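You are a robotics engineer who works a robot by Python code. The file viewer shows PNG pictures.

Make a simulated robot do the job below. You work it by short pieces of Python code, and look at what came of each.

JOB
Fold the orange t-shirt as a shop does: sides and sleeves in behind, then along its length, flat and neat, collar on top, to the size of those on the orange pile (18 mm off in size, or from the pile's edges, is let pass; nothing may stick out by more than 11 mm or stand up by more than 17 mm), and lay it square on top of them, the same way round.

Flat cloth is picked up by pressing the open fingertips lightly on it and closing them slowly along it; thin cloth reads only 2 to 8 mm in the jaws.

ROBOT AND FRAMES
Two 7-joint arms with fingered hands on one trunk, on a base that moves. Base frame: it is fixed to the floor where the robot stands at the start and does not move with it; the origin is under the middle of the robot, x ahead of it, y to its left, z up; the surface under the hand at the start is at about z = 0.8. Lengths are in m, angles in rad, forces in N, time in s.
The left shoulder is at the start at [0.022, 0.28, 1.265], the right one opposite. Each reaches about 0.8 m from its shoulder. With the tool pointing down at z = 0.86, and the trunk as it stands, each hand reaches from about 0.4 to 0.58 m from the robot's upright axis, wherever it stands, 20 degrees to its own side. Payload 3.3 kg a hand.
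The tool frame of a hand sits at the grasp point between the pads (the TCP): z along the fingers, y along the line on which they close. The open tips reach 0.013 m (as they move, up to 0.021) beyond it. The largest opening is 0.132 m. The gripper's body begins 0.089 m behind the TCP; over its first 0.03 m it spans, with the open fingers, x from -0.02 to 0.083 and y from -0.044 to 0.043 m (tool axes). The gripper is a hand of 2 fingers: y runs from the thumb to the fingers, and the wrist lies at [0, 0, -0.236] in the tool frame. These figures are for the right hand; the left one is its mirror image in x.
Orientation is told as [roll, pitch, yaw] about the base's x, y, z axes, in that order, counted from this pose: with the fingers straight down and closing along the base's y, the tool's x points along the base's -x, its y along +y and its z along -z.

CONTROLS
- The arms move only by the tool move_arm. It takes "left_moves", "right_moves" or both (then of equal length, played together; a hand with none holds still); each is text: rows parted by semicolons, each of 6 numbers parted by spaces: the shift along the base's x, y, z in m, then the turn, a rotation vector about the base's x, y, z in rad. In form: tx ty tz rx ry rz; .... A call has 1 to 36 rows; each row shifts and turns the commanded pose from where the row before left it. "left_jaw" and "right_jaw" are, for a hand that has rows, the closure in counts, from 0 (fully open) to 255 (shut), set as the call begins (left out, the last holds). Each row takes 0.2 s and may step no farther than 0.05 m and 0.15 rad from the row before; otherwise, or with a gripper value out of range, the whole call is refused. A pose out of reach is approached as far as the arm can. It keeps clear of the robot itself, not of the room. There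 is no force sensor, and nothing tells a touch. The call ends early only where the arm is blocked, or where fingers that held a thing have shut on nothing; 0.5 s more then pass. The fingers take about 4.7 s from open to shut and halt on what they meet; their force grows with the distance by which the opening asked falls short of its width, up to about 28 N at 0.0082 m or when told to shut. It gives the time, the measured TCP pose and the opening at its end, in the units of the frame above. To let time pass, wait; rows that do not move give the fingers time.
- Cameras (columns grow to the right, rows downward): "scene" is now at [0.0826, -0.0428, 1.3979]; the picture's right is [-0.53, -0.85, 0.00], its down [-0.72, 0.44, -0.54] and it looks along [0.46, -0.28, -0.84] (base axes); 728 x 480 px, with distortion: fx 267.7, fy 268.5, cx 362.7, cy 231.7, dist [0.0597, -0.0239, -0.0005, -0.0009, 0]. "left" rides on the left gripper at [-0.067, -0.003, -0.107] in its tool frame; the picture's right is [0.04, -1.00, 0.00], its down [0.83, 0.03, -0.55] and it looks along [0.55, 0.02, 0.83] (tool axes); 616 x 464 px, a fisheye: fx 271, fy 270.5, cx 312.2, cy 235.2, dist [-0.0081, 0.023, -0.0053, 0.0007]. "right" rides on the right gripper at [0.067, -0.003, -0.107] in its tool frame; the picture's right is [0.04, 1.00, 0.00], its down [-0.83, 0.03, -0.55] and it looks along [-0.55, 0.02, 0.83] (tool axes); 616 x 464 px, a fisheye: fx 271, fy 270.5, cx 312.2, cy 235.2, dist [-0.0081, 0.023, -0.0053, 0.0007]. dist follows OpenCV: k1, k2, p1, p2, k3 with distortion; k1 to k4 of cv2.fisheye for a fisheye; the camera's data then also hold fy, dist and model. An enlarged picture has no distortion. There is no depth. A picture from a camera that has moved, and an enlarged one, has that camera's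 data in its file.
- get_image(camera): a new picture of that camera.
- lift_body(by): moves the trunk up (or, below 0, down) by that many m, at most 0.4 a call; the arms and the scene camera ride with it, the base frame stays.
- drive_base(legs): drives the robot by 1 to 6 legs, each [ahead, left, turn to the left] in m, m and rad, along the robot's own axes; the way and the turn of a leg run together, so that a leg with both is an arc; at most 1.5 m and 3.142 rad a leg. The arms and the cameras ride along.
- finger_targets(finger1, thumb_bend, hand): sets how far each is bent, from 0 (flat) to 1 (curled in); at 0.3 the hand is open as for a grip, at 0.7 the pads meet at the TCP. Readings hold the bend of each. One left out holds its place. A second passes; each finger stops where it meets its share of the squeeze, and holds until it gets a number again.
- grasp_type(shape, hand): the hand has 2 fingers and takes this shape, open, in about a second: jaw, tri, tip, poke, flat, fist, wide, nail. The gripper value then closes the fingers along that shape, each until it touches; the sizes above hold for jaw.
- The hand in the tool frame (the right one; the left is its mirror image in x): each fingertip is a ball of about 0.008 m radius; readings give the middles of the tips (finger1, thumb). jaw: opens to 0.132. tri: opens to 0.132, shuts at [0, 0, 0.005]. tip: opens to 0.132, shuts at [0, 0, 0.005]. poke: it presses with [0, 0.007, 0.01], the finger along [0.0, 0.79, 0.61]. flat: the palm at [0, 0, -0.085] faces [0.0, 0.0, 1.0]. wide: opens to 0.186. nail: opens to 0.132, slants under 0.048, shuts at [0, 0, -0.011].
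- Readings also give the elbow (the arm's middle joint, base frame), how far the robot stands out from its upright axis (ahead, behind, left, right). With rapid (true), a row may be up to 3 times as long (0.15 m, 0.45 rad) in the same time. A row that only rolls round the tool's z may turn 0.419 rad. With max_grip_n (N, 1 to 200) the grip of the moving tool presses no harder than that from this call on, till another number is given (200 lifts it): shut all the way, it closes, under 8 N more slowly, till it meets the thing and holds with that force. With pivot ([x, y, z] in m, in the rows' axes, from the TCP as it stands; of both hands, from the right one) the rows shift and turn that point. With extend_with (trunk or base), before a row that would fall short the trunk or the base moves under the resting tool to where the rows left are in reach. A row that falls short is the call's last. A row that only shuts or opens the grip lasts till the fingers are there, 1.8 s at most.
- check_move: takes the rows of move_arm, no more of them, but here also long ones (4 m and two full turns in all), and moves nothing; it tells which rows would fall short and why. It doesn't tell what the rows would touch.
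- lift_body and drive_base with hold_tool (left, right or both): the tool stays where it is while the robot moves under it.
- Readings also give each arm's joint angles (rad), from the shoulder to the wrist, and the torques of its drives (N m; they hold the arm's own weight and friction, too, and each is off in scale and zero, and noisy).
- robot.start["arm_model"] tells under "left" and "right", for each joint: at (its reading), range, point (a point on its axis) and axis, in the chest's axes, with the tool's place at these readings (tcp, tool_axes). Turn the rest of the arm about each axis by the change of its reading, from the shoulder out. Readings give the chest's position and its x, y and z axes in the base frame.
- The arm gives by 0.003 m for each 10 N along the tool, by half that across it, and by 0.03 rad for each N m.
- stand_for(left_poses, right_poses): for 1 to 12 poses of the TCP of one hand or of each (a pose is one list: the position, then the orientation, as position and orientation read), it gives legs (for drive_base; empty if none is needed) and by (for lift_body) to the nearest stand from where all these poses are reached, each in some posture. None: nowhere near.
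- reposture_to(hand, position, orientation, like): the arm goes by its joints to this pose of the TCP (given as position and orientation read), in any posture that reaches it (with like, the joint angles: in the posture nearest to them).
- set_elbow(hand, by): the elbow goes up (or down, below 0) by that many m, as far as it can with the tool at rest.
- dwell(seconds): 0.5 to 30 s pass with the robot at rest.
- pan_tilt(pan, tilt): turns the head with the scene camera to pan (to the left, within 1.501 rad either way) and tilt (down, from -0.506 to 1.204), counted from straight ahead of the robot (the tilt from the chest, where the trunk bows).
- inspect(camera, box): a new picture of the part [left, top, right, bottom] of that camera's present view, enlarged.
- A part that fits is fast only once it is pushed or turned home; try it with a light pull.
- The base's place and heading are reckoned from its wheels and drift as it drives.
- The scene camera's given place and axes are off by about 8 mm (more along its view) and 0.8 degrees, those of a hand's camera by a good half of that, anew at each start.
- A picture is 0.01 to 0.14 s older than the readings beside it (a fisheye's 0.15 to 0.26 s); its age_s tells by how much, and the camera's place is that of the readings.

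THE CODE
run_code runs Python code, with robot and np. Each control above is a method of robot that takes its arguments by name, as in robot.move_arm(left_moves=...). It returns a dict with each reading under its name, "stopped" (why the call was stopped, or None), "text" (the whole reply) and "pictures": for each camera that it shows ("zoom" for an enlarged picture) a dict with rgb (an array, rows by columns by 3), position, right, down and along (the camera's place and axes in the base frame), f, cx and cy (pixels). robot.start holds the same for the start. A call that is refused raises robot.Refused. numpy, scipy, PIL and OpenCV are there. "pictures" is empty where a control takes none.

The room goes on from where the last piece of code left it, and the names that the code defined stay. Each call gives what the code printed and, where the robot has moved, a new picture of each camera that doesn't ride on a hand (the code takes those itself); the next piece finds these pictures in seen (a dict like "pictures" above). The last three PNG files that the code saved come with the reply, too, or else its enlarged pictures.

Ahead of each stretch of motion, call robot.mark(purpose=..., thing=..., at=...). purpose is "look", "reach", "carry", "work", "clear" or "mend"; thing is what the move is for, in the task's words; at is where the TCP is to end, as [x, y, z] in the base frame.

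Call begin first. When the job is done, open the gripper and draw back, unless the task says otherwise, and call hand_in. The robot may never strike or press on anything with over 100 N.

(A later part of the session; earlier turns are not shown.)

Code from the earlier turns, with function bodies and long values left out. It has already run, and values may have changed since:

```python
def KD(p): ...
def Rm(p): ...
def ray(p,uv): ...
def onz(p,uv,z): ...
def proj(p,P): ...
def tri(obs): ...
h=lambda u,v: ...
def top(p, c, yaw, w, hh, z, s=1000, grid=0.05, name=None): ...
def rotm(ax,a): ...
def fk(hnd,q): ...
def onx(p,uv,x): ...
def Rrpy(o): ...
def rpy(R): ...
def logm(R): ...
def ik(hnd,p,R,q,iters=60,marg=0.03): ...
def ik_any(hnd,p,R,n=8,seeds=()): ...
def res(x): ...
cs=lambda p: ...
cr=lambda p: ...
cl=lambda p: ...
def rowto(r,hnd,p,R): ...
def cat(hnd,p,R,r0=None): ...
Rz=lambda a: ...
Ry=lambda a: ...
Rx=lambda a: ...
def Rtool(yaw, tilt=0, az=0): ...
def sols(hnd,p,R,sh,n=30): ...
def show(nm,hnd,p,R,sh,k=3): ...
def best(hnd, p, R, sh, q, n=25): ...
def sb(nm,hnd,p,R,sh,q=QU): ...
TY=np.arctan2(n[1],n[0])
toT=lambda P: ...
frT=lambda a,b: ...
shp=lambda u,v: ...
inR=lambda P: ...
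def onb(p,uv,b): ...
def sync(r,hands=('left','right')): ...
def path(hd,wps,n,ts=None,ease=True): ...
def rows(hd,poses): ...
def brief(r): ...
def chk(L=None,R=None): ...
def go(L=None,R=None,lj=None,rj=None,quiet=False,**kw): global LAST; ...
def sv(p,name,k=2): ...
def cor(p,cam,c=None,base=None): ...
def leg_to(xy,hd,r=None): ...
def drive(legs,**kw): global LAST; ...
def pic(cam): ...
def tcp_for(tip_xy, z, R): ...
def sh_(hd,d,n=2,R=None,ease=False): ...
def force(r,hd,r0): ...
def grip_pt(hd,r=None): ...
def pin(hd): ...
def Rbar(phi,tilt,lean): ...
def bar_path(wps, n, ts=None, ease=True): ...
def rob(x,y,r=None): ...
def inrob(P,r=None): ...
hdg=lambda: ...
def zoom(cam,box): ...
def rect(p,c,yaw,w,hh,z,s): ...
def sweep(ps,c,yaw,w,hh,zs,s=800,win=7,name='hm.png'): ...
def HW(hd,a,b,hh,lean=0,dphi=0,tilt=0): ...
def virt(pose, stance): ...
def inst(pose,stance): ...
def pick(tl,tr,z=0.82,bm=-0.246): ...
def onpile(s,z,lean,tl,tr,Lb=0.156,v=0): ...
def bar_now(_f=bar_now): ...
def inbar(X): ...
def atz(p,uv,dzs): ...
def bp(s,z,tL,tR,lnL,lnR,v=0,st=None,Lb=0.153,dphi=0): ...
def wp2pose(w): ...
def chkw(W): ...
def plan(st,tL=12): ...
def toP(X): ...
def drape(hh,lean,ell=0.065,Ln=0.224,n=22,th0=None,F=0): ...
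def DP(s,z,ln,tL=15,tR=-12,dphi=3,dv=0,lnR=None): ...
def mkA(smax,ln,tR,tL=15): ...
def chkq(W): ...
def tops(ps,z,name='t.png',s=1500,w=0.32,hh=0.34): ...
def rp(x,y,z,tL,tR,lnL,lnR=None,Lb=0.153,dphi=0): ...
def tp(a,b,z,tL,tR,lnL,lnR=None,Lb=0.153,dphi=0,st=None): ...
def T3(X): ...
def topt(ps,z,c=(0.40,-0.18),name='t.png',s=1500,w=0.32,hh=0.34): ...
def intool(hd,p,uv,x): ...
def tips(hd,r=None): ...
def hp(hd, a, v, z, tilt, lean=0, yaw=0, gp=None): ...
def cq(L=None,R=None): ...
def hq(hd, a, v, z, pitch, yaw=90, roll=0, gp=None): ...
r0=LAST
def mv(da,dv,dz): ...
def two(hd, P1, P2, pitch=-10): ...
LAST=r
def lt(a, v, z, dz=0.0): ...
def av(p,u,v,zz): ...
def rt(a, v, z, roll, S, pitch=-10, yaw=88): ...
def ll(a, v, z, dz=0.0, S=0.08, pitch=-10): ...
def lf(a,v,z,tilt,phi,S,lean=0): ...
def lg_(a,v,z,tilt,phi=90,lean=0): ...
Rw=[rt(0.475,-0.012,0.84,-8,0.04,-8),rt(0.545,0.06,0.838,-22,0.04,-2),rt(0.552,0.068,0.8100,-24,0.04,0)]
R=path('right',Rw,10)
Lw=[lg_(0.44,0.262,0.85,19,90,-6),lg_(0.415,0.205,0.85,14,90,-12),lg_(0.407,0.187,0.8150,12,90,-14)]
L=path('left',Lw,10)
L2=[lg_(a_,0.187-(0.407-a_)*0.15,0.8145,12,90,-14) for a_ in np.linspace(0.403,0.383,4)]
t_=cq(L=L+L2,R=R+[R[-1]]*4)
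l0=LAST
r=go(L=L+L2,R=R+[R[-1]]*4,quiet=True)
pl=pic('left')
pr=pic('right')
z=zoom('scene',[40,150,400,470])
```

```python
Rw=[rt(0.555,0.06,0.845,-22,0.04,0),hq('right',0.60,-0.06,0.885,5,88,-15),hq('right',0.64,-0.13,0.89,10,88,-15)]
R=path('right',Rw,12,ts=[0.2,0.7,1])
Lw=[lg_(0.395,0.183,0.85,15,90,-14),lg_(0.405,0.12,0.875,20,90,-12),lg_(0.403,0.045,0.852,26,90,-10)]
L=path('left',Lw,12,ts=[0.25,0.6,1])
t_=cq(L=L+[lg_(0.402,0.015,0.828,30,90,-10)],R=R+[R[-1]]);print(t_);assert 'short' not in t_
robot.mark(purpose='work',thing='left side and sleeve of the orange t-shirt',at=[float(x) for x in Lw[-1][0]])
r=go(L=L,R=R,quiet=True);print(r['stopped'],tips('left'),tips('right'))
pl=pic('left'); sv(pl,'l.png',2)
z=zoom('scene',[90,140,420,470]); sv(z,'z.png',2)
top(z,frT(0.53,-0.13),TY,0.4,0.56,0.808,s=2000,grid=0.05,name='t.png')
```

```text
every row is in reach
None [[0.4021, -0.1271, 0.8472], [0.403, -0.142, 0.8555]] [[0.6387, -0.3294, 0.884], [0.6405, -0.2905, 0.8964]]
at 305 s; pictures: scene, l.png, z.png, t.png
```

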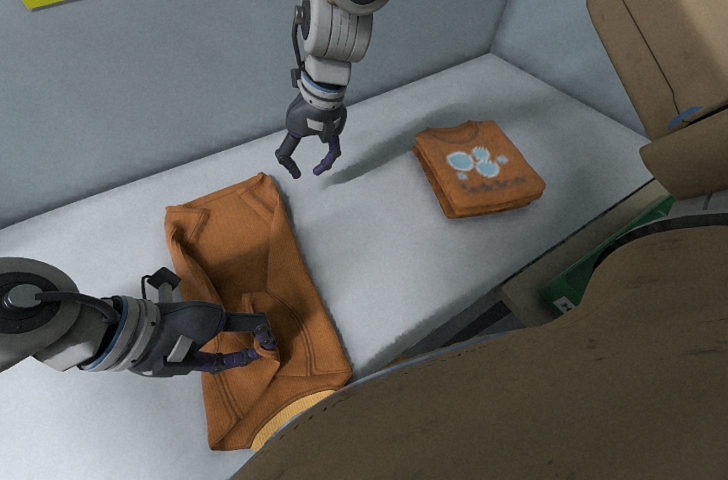

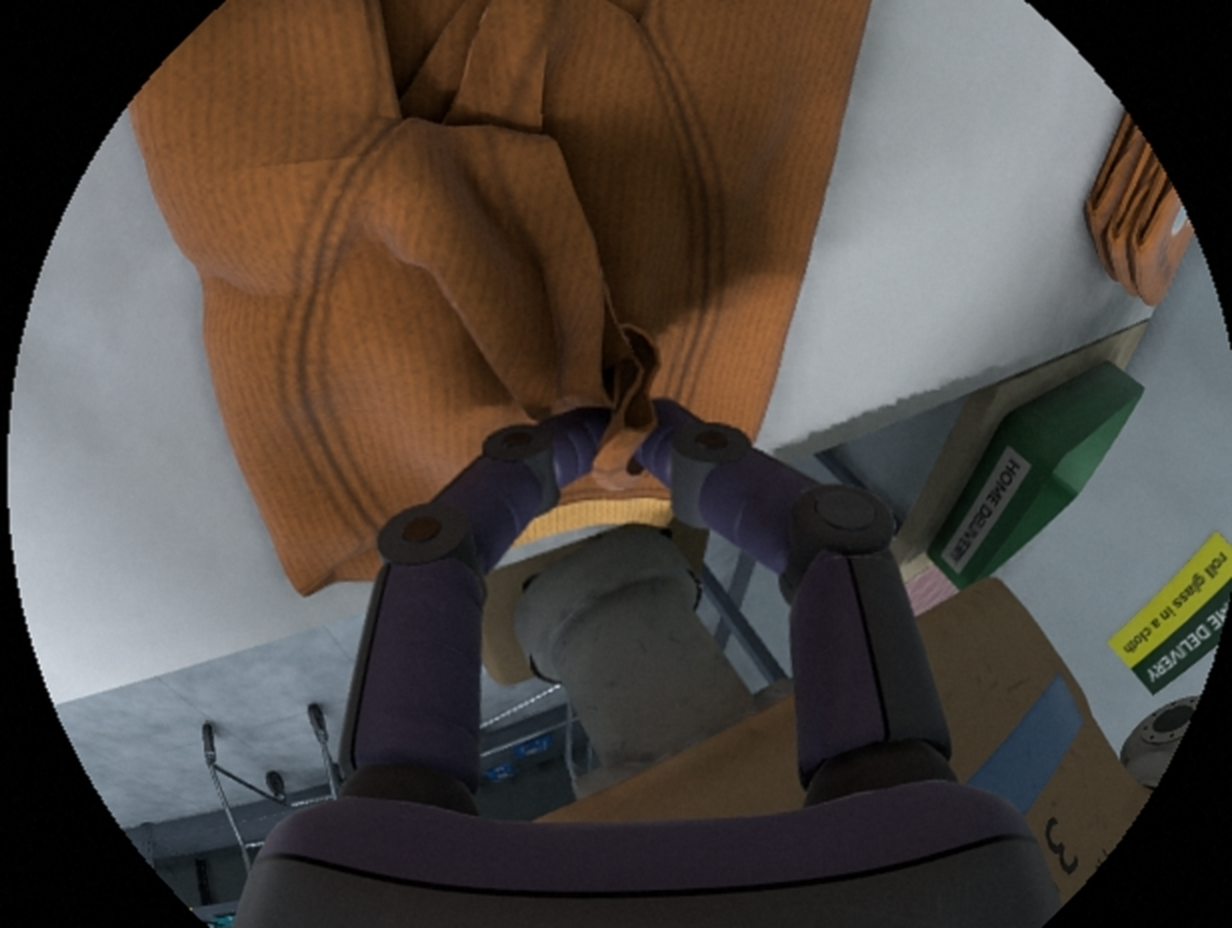

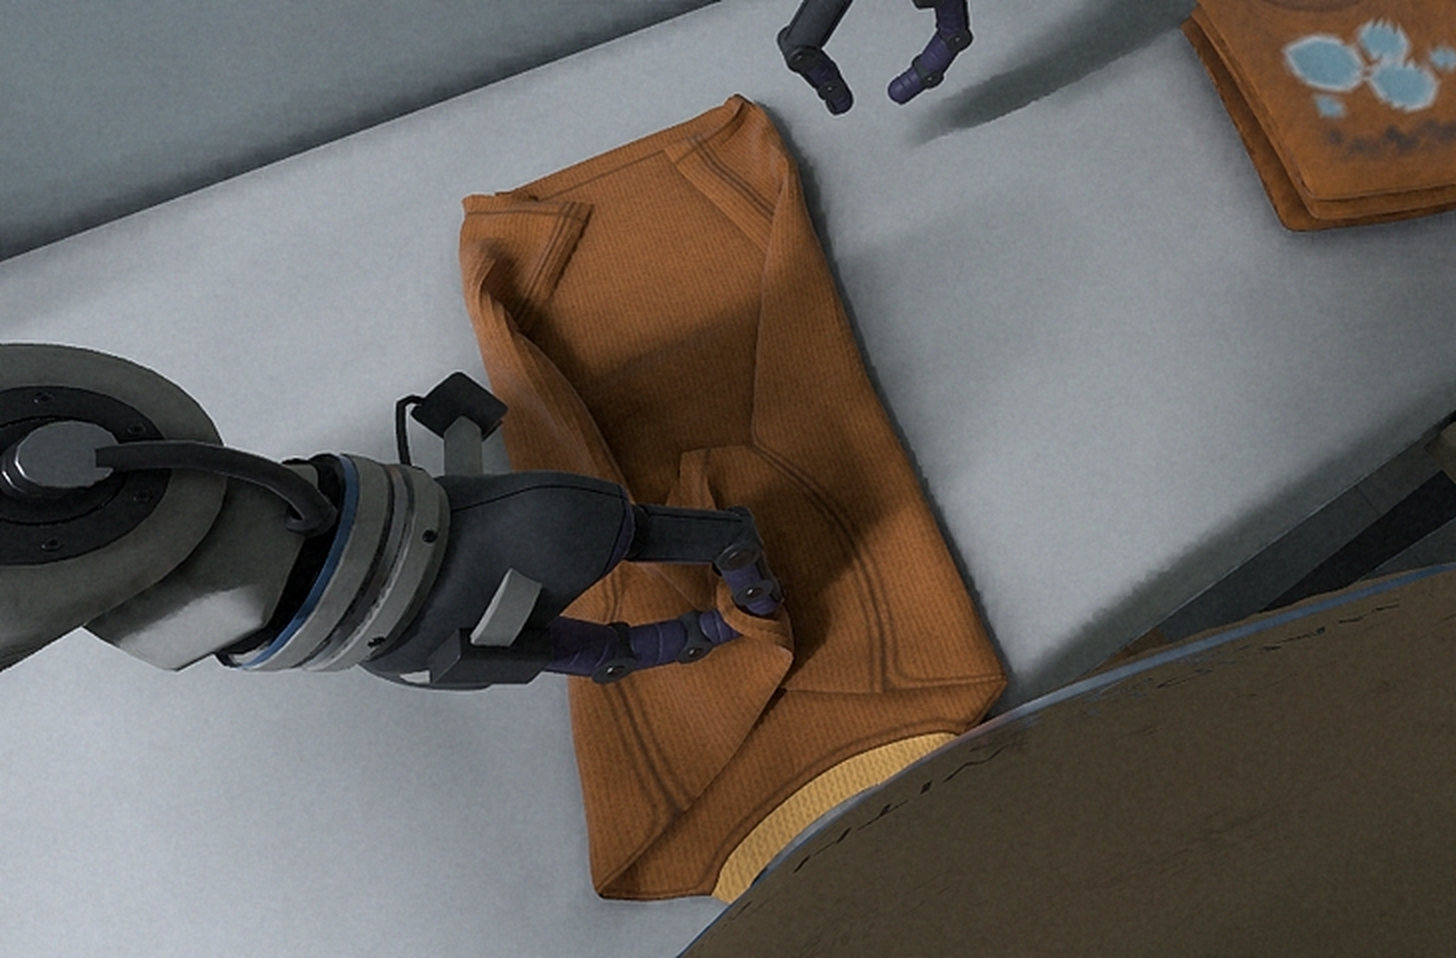

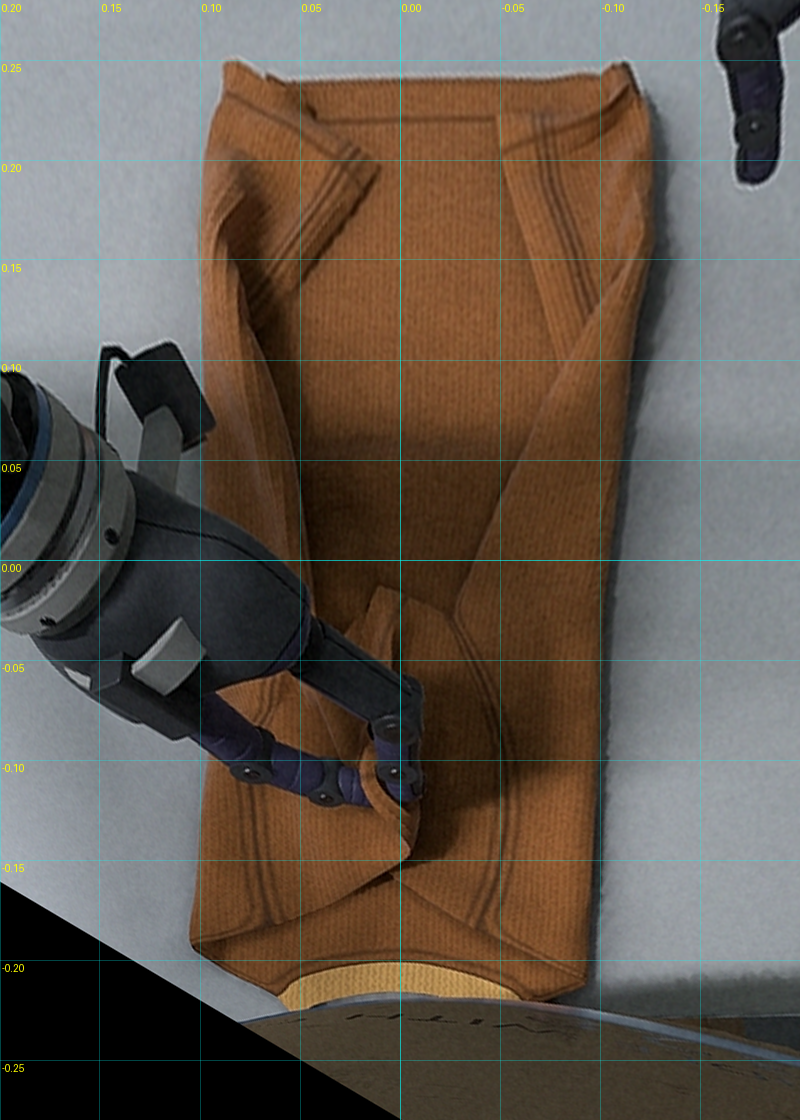

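```python
L=path('left',[lg_(0.402,0.03,0.84,28,90,-10),lg_(0.401,0.021,0.8285,30,90,-10)],4)
r=go(L=L,quiet=True);print(tips('left'))
def lo(a,v,z,tilt,S,lean=-10): return lf(a,v,z,tilt,90,S,lean)
La=path('left',[lo(0.401,0.027,0.826,30,0.03),lo(0.402,0.022,0.828,30,0.045)],3,ease=False)
r=go(L=La,lj=200,quiet=True);print(tips('left'),r['left_finger_gap'])
pl=pic('left'); sv(pl,'l.png',2)
z=zoom('scene',[180,270,370,460]); sv(z,'z.png',2)
```

```text
[[0.3998, -0.1509, 0.8225], [0.4009, -0.1652, 0.8319]]
[[0.4023, -0.1584, 0.8273], [0.4063, -0.1968, 0.8499]] 0.0292
at 307 s; pictures: scene, l.png, z.png
```

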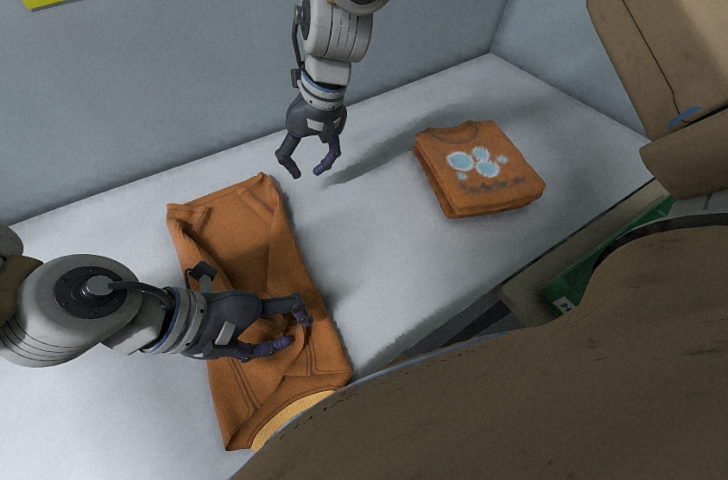

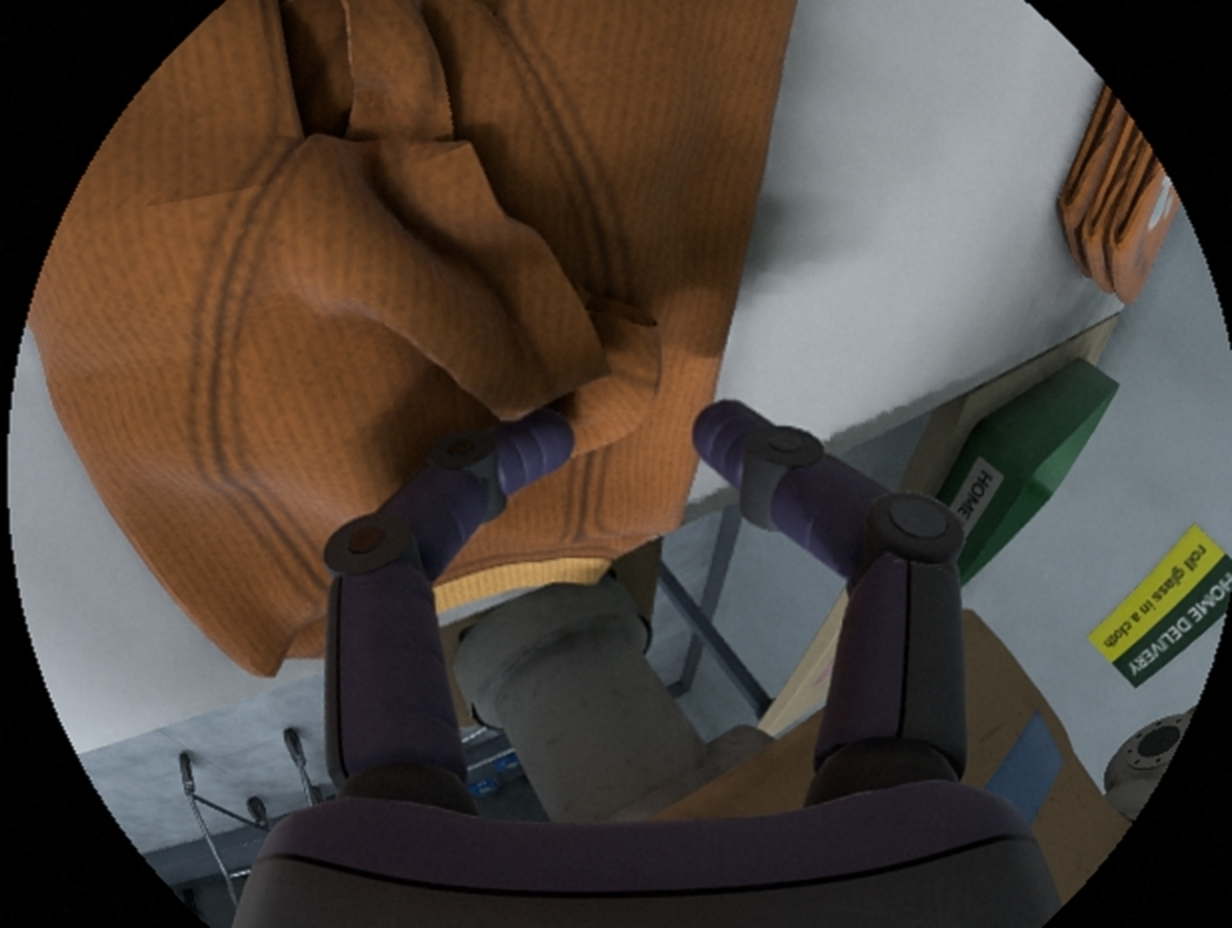

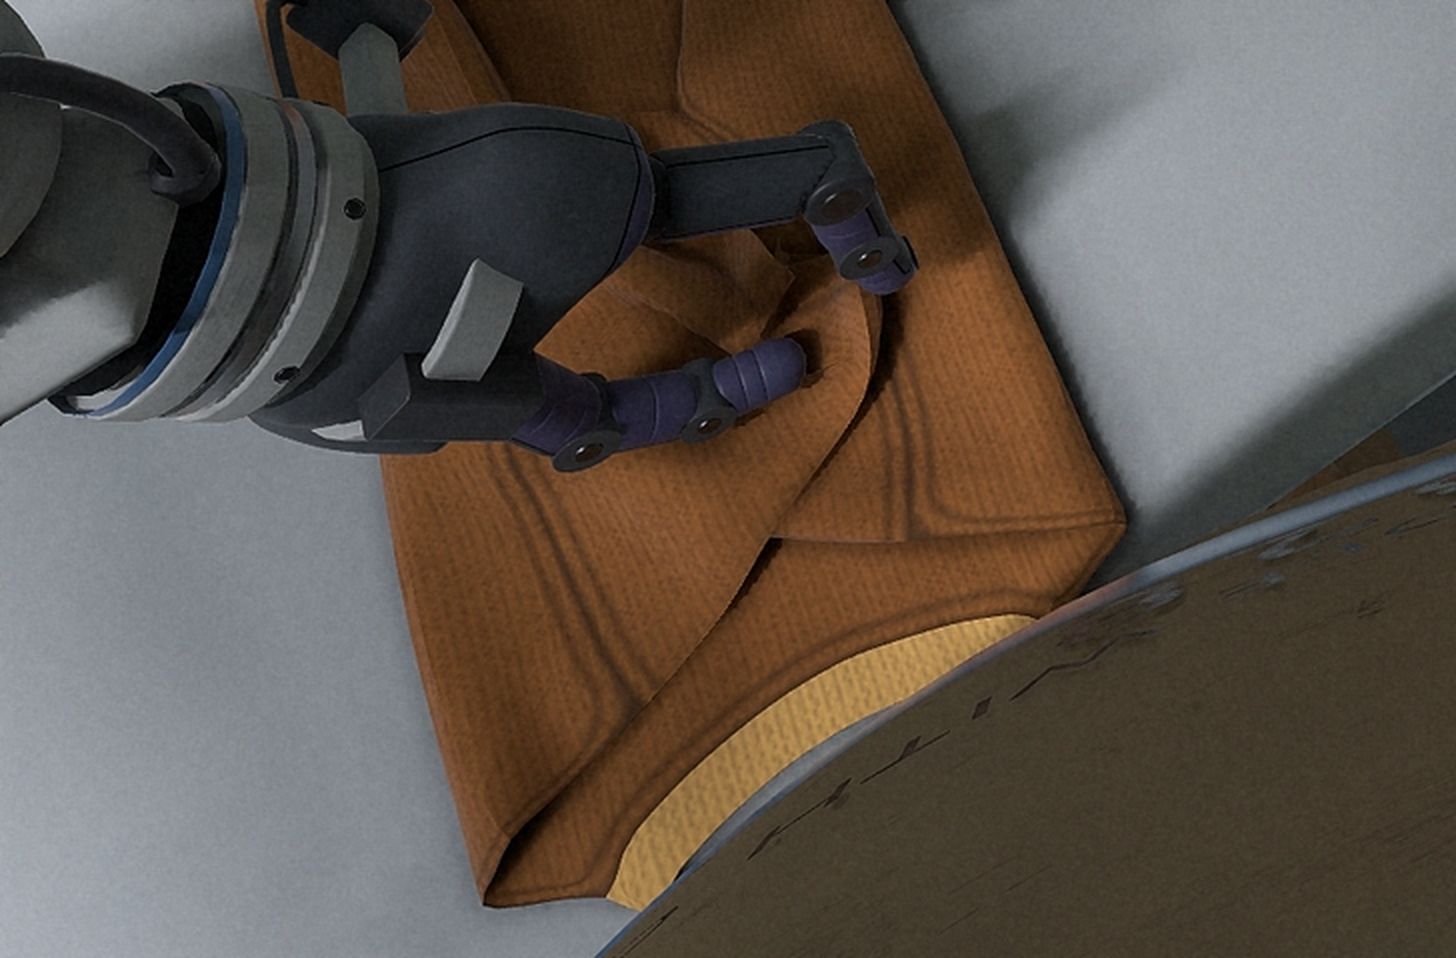

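```python
Lw=[lo(0.40,0.022,0.86,28,0.045),lo(0.47,0.14,0.90,22,0.045,0),lo(0.60,0.235,0.89,18,0.045,8)]
L=path('left',Lw,12,ts=[0.2,0.6,1])
t_=cq(L=L);print(t_);assert 'short' not in t_
robot.mark(purpose='reach',thing='left hem corner of the orange t-shirt',at=[float(x) for x in Lw[-1][0]])
r=go(L=L,quiet=True);print(tips('left'))
pl=pic('left'); sv(pl,'l.png',2)
z=zoom('scene',[90,140,420,470]); sv(z,'z.png',2)
top(z,frT(0.53,-0.13),TY,0.4,0.56,0.808,s=2000,grid=0.05,name='t.png')
```

```text
every row is in reach
[[0.6007, 0.0561, 0.8894], [0.5985, 0.0116, 0.9035]]
at 311 s; pictures: scene, l.png, z.png, t.png
```

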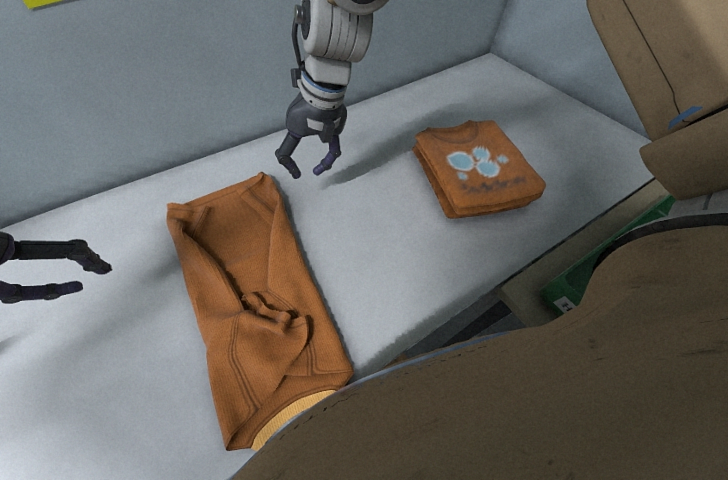

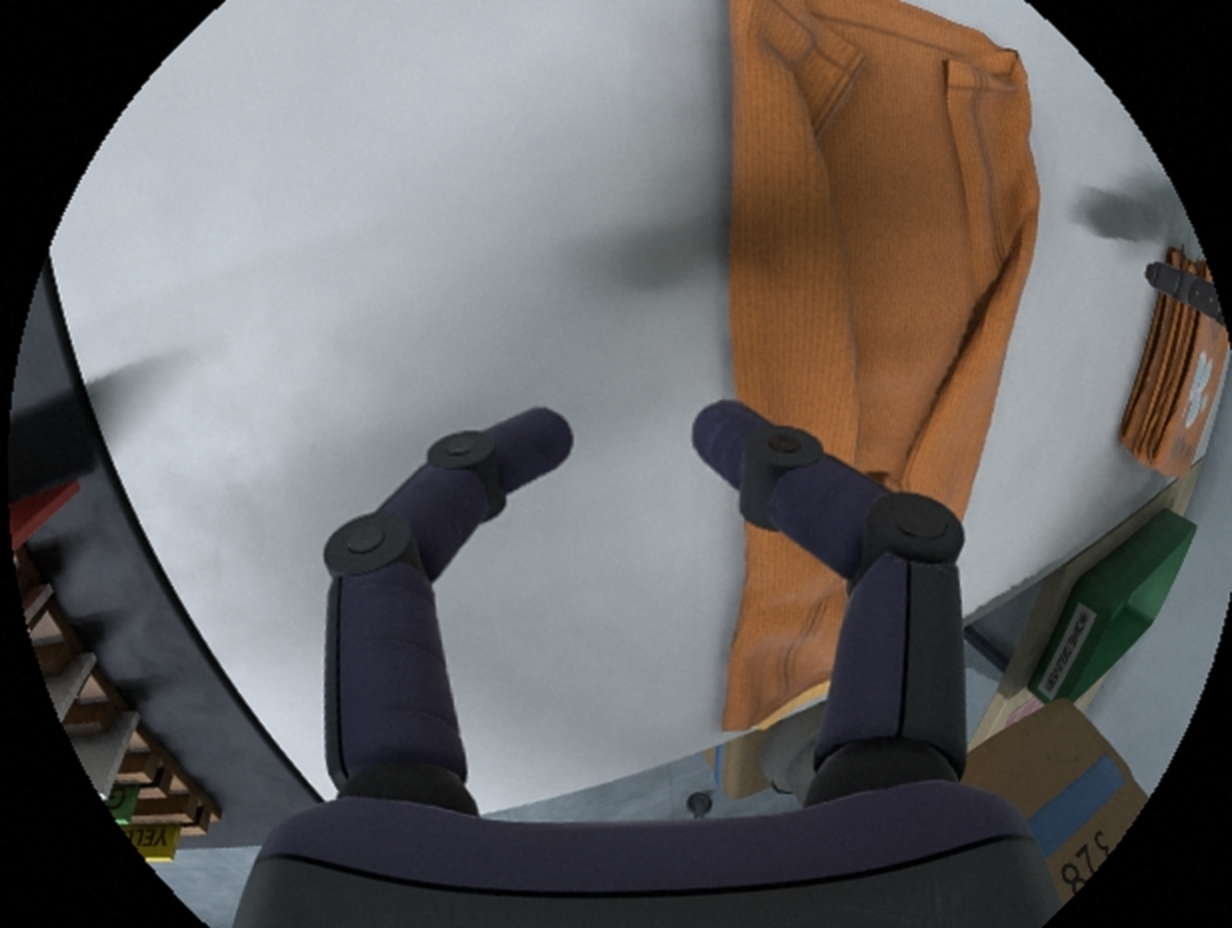

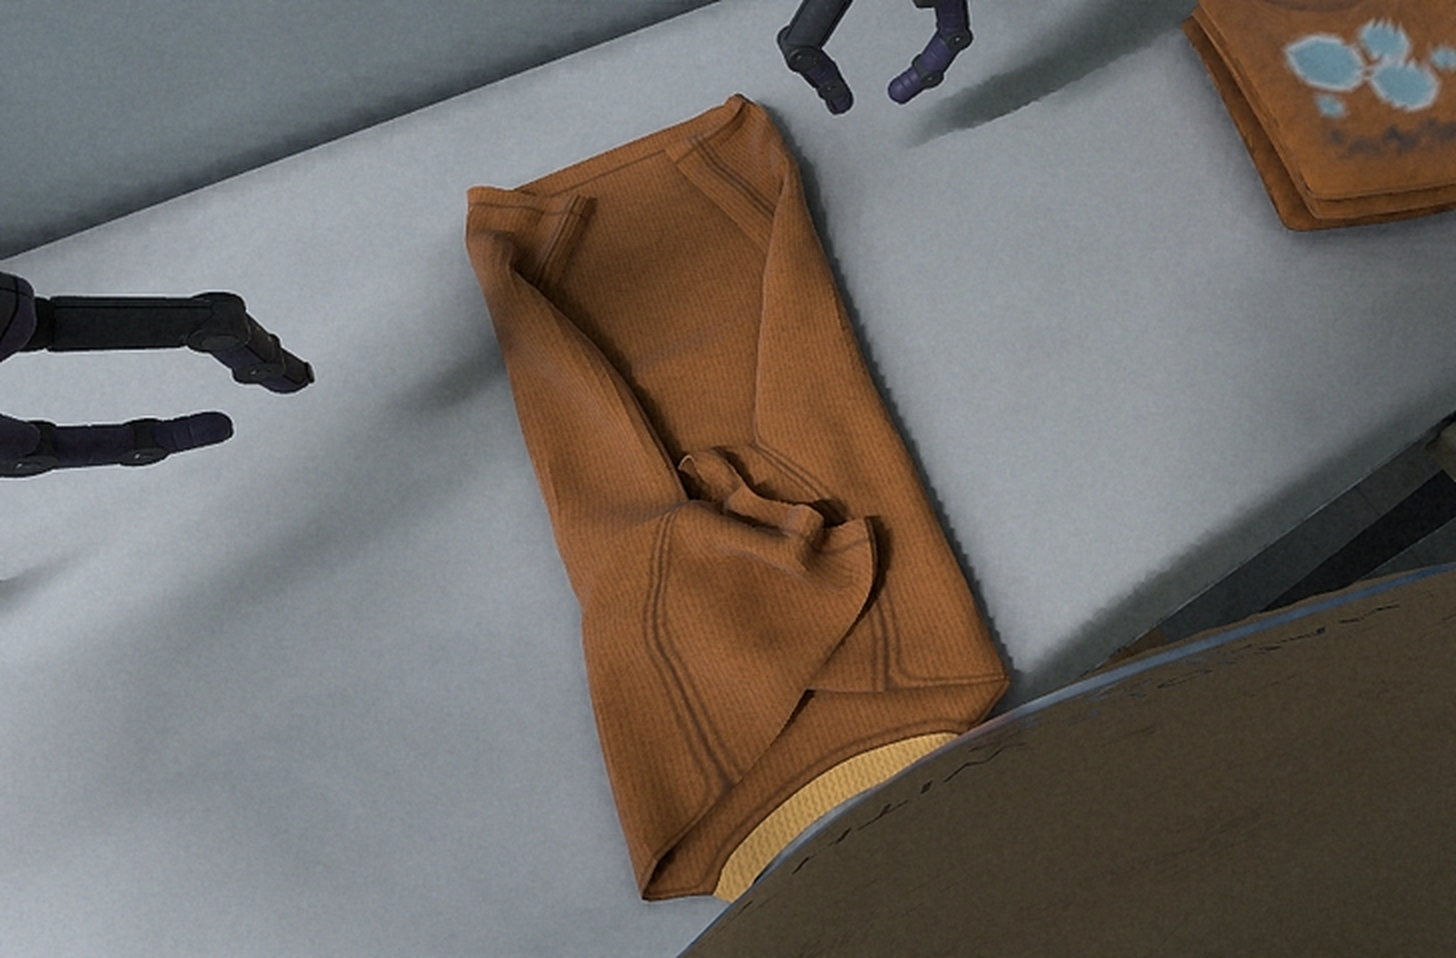

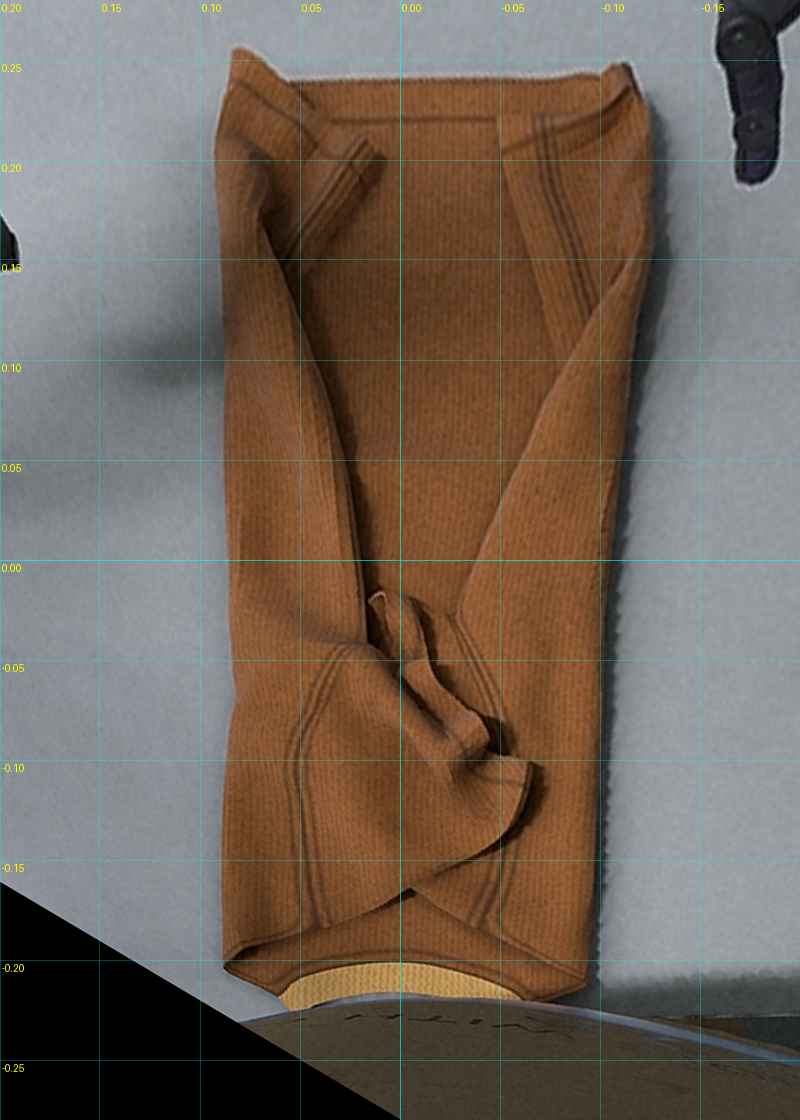

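```python
pr=pic('right'); sv(pr,'r.png',2)
zs=zoom('scene',[215,275,325,365]); sv(zs,'zs.png',2)
zh=zoom('scene',[155,160,305,270]); sv(zh,'zh.png',2)
```

```text
at 311 s; pictures: r.png, zs.png, zh.png
```

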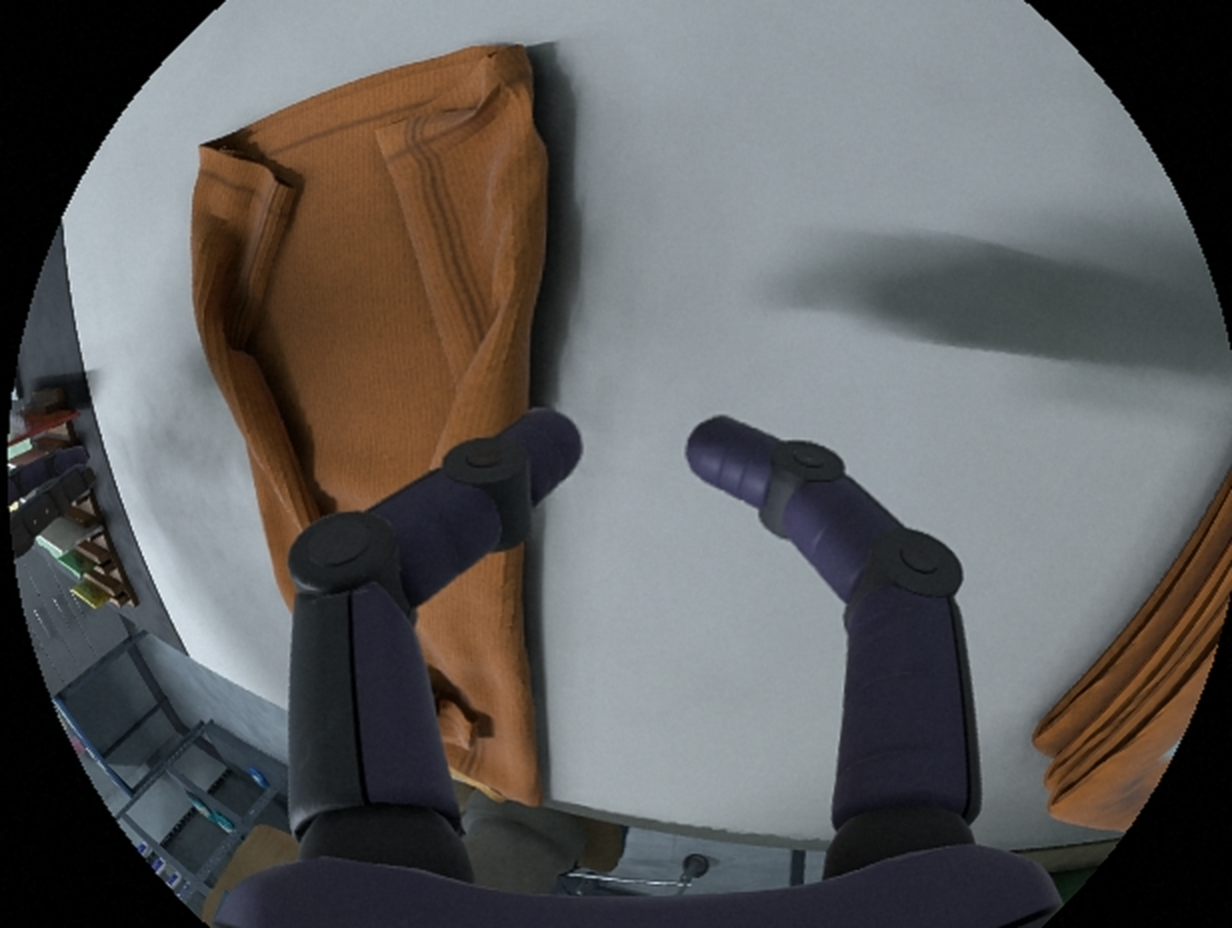

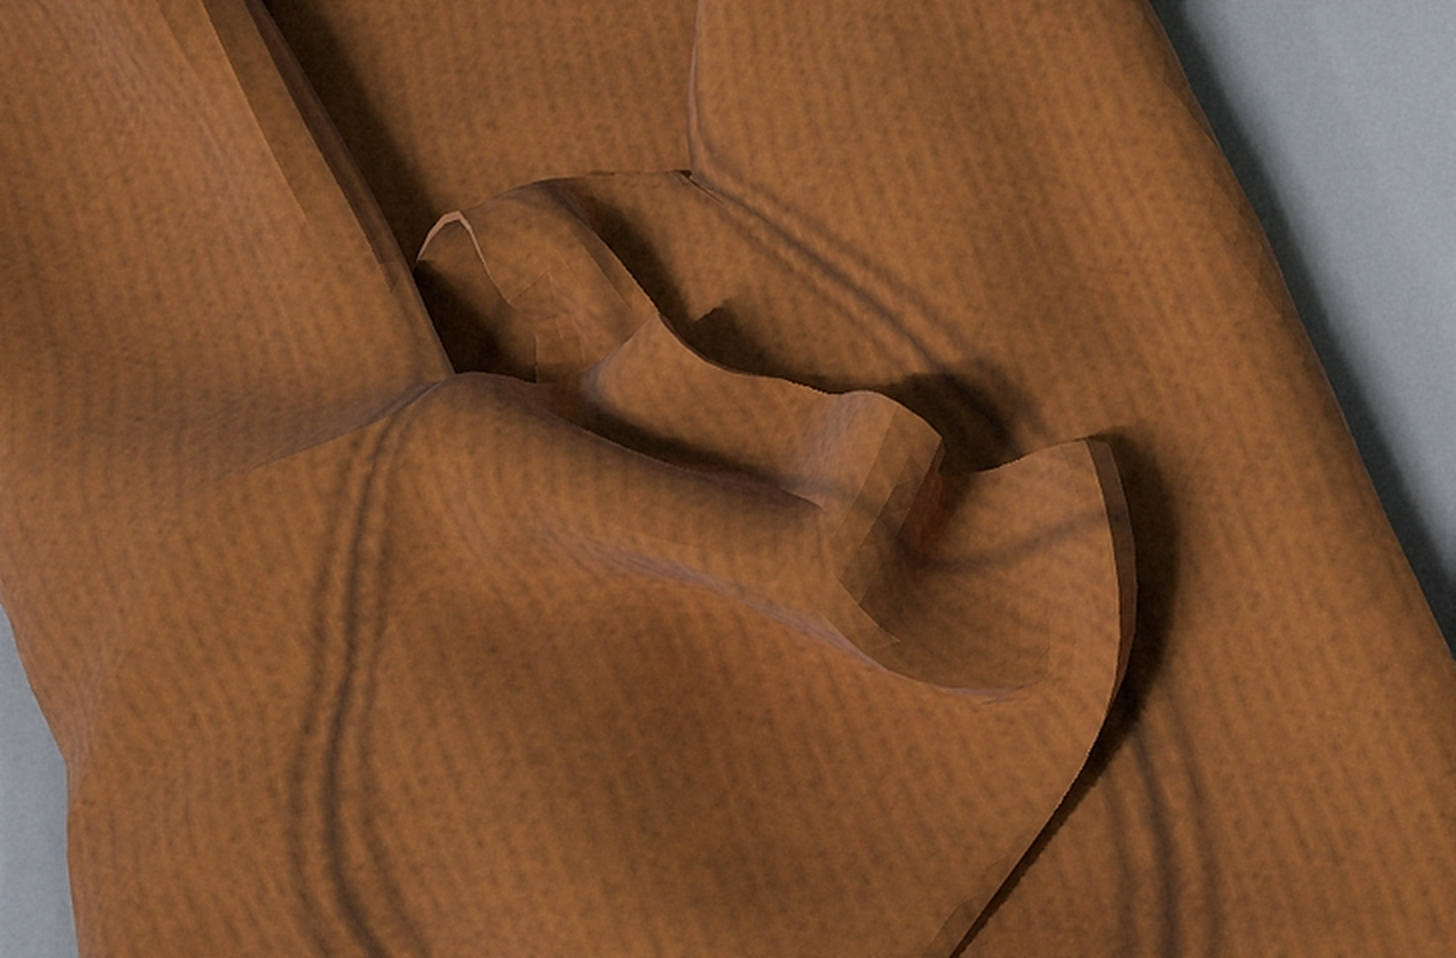

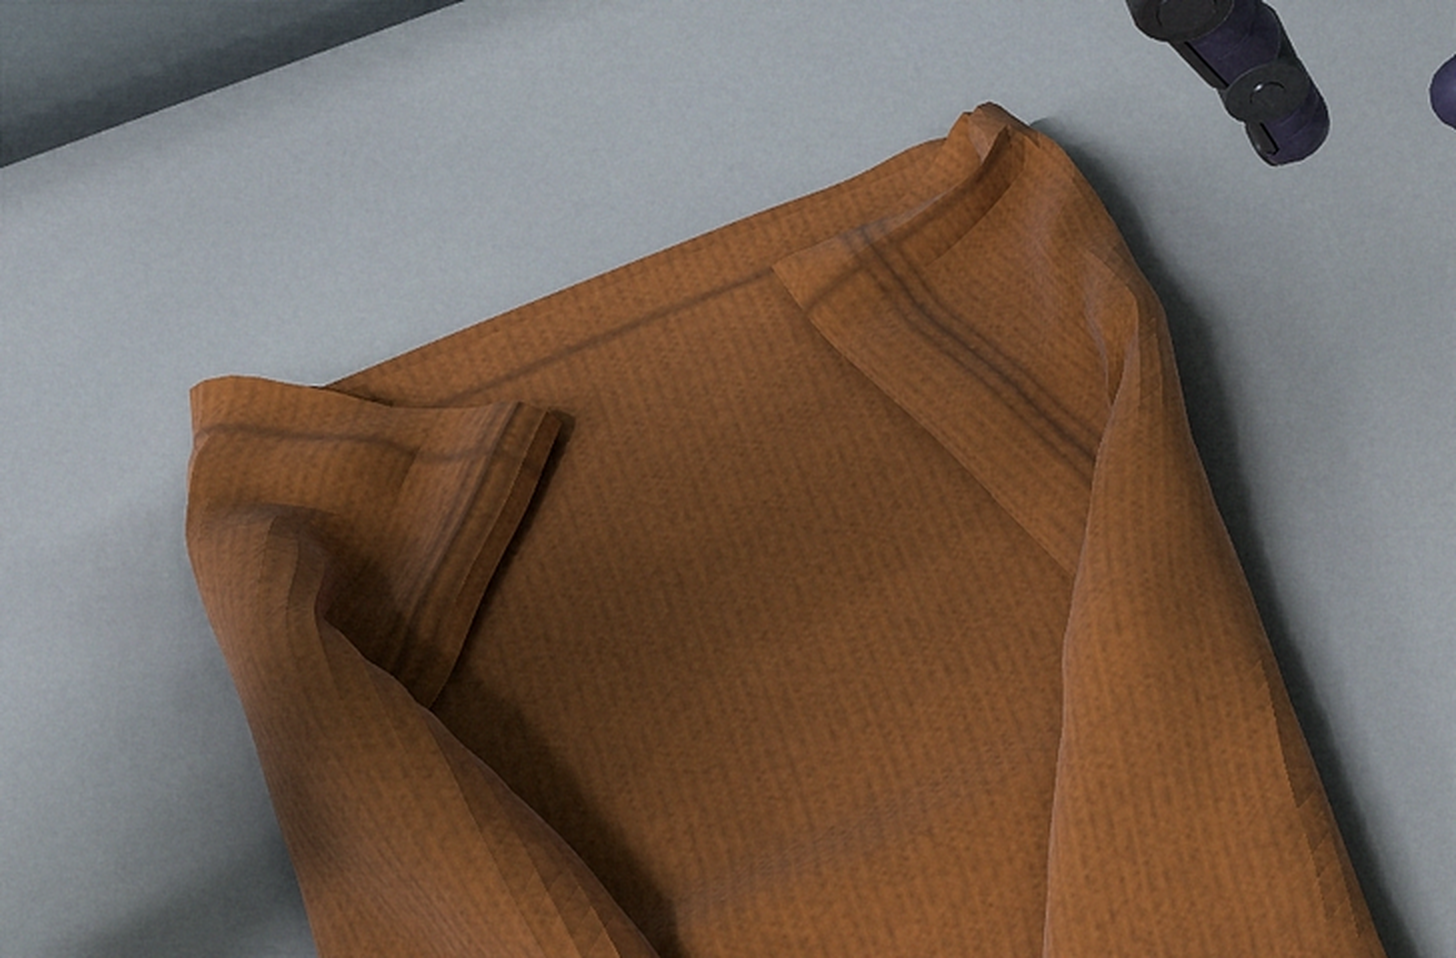

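```python
Lw=[lo(0.47,0.18,0.885,24,0.045,-5),lo(0.385,0.122,0.85,26,0.045,-10),lo(0.378,0.118,0.8130,26,0.045,-10)]
Lp=path('left',Lw,12)
Rw=[hq('right',0.52,-0.04,0.885,-5,88,-8),hq('right',0.415,0.025,0.862,-12,90,0),hq('right',0.41,0.03,0.8225,-12,90,0)]
Rp=path('right',Rw,14)
Rs=[hq('right',a_,0.03-0.004*i/7,0.8215,-12+i,90,0) for i,a_ in enumerate(np.linspace(0.42,0.525,8))]+[hq('right',0.535,0.02,0.84,-3,90,-2),hq('right',0.56,-0.02,0.87,0,90,-6),hq('right',0.59,-0.05,0.885,4,90,-8)]
Rall=Rp+Rs;Lall=Lp+[Lp[-1]]*(len(Rall)-len(Lp))
print(cq(L=Lall,R=Rall))
```

```text
right hand would fall short: row 22 (row 22: the arm would meet the robot's body; short by 0.015 m and 0.017 rad; another posture of the arm reaches the last pose; with e
at 311 s; pictures: scene
```

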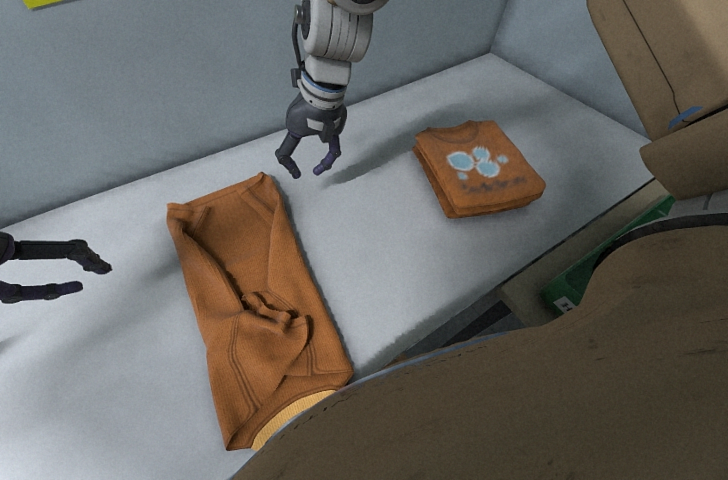

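```python
Rs=[hq('right',a_,0.03-0.008*i/7,0.8215,-12+2.5*i,90,-0.4*i) for i,a_ in enumerate(np.linspace(0.42,0.52,8))]+[hq('right',0.53,0.014,0.84,7,90,-5),hq('right',0.555,-0.018,0.865,8,90,-8),hq('right',0.585,-0.05,0.88,10,90,-10)]
Rall=Rp+Rs;Lall=Lp+[Lp[-1]]*(len(Rall)-len(Lp))
t_=cq(L=Lall,R=Rall);print(t_);assert 'short' not in t_
robot.mark(purpose='work',thing='left sleeve of the orange t-shirt',at=[float(x) for x in Rs[7][0]])
r=go(L=Lall,R=Rall,quiet=True);print(r['stopped'],tips('left'),tips('right'),force(r,'left',l0))
pl=pic('left'); sv(pl,'l.png',2)
pr=pic('right'); sv(pr,'r.png',2)
z=zoom('scene',[170,250,370,460]); sv(z,'z.png',2)
```

```text
every row is in reach
None [[0.3781, -0.0629, 0.8136], [0.3816, -0.1036, 0.8323]] [[0.5844, -0.2491, 0.8761], [0.5848, -0.2091, 0.8847]] [-0.6963 -2.5178 -5.3594]
at 316 s; pictures: scene, l.png, r.png, z.png
```

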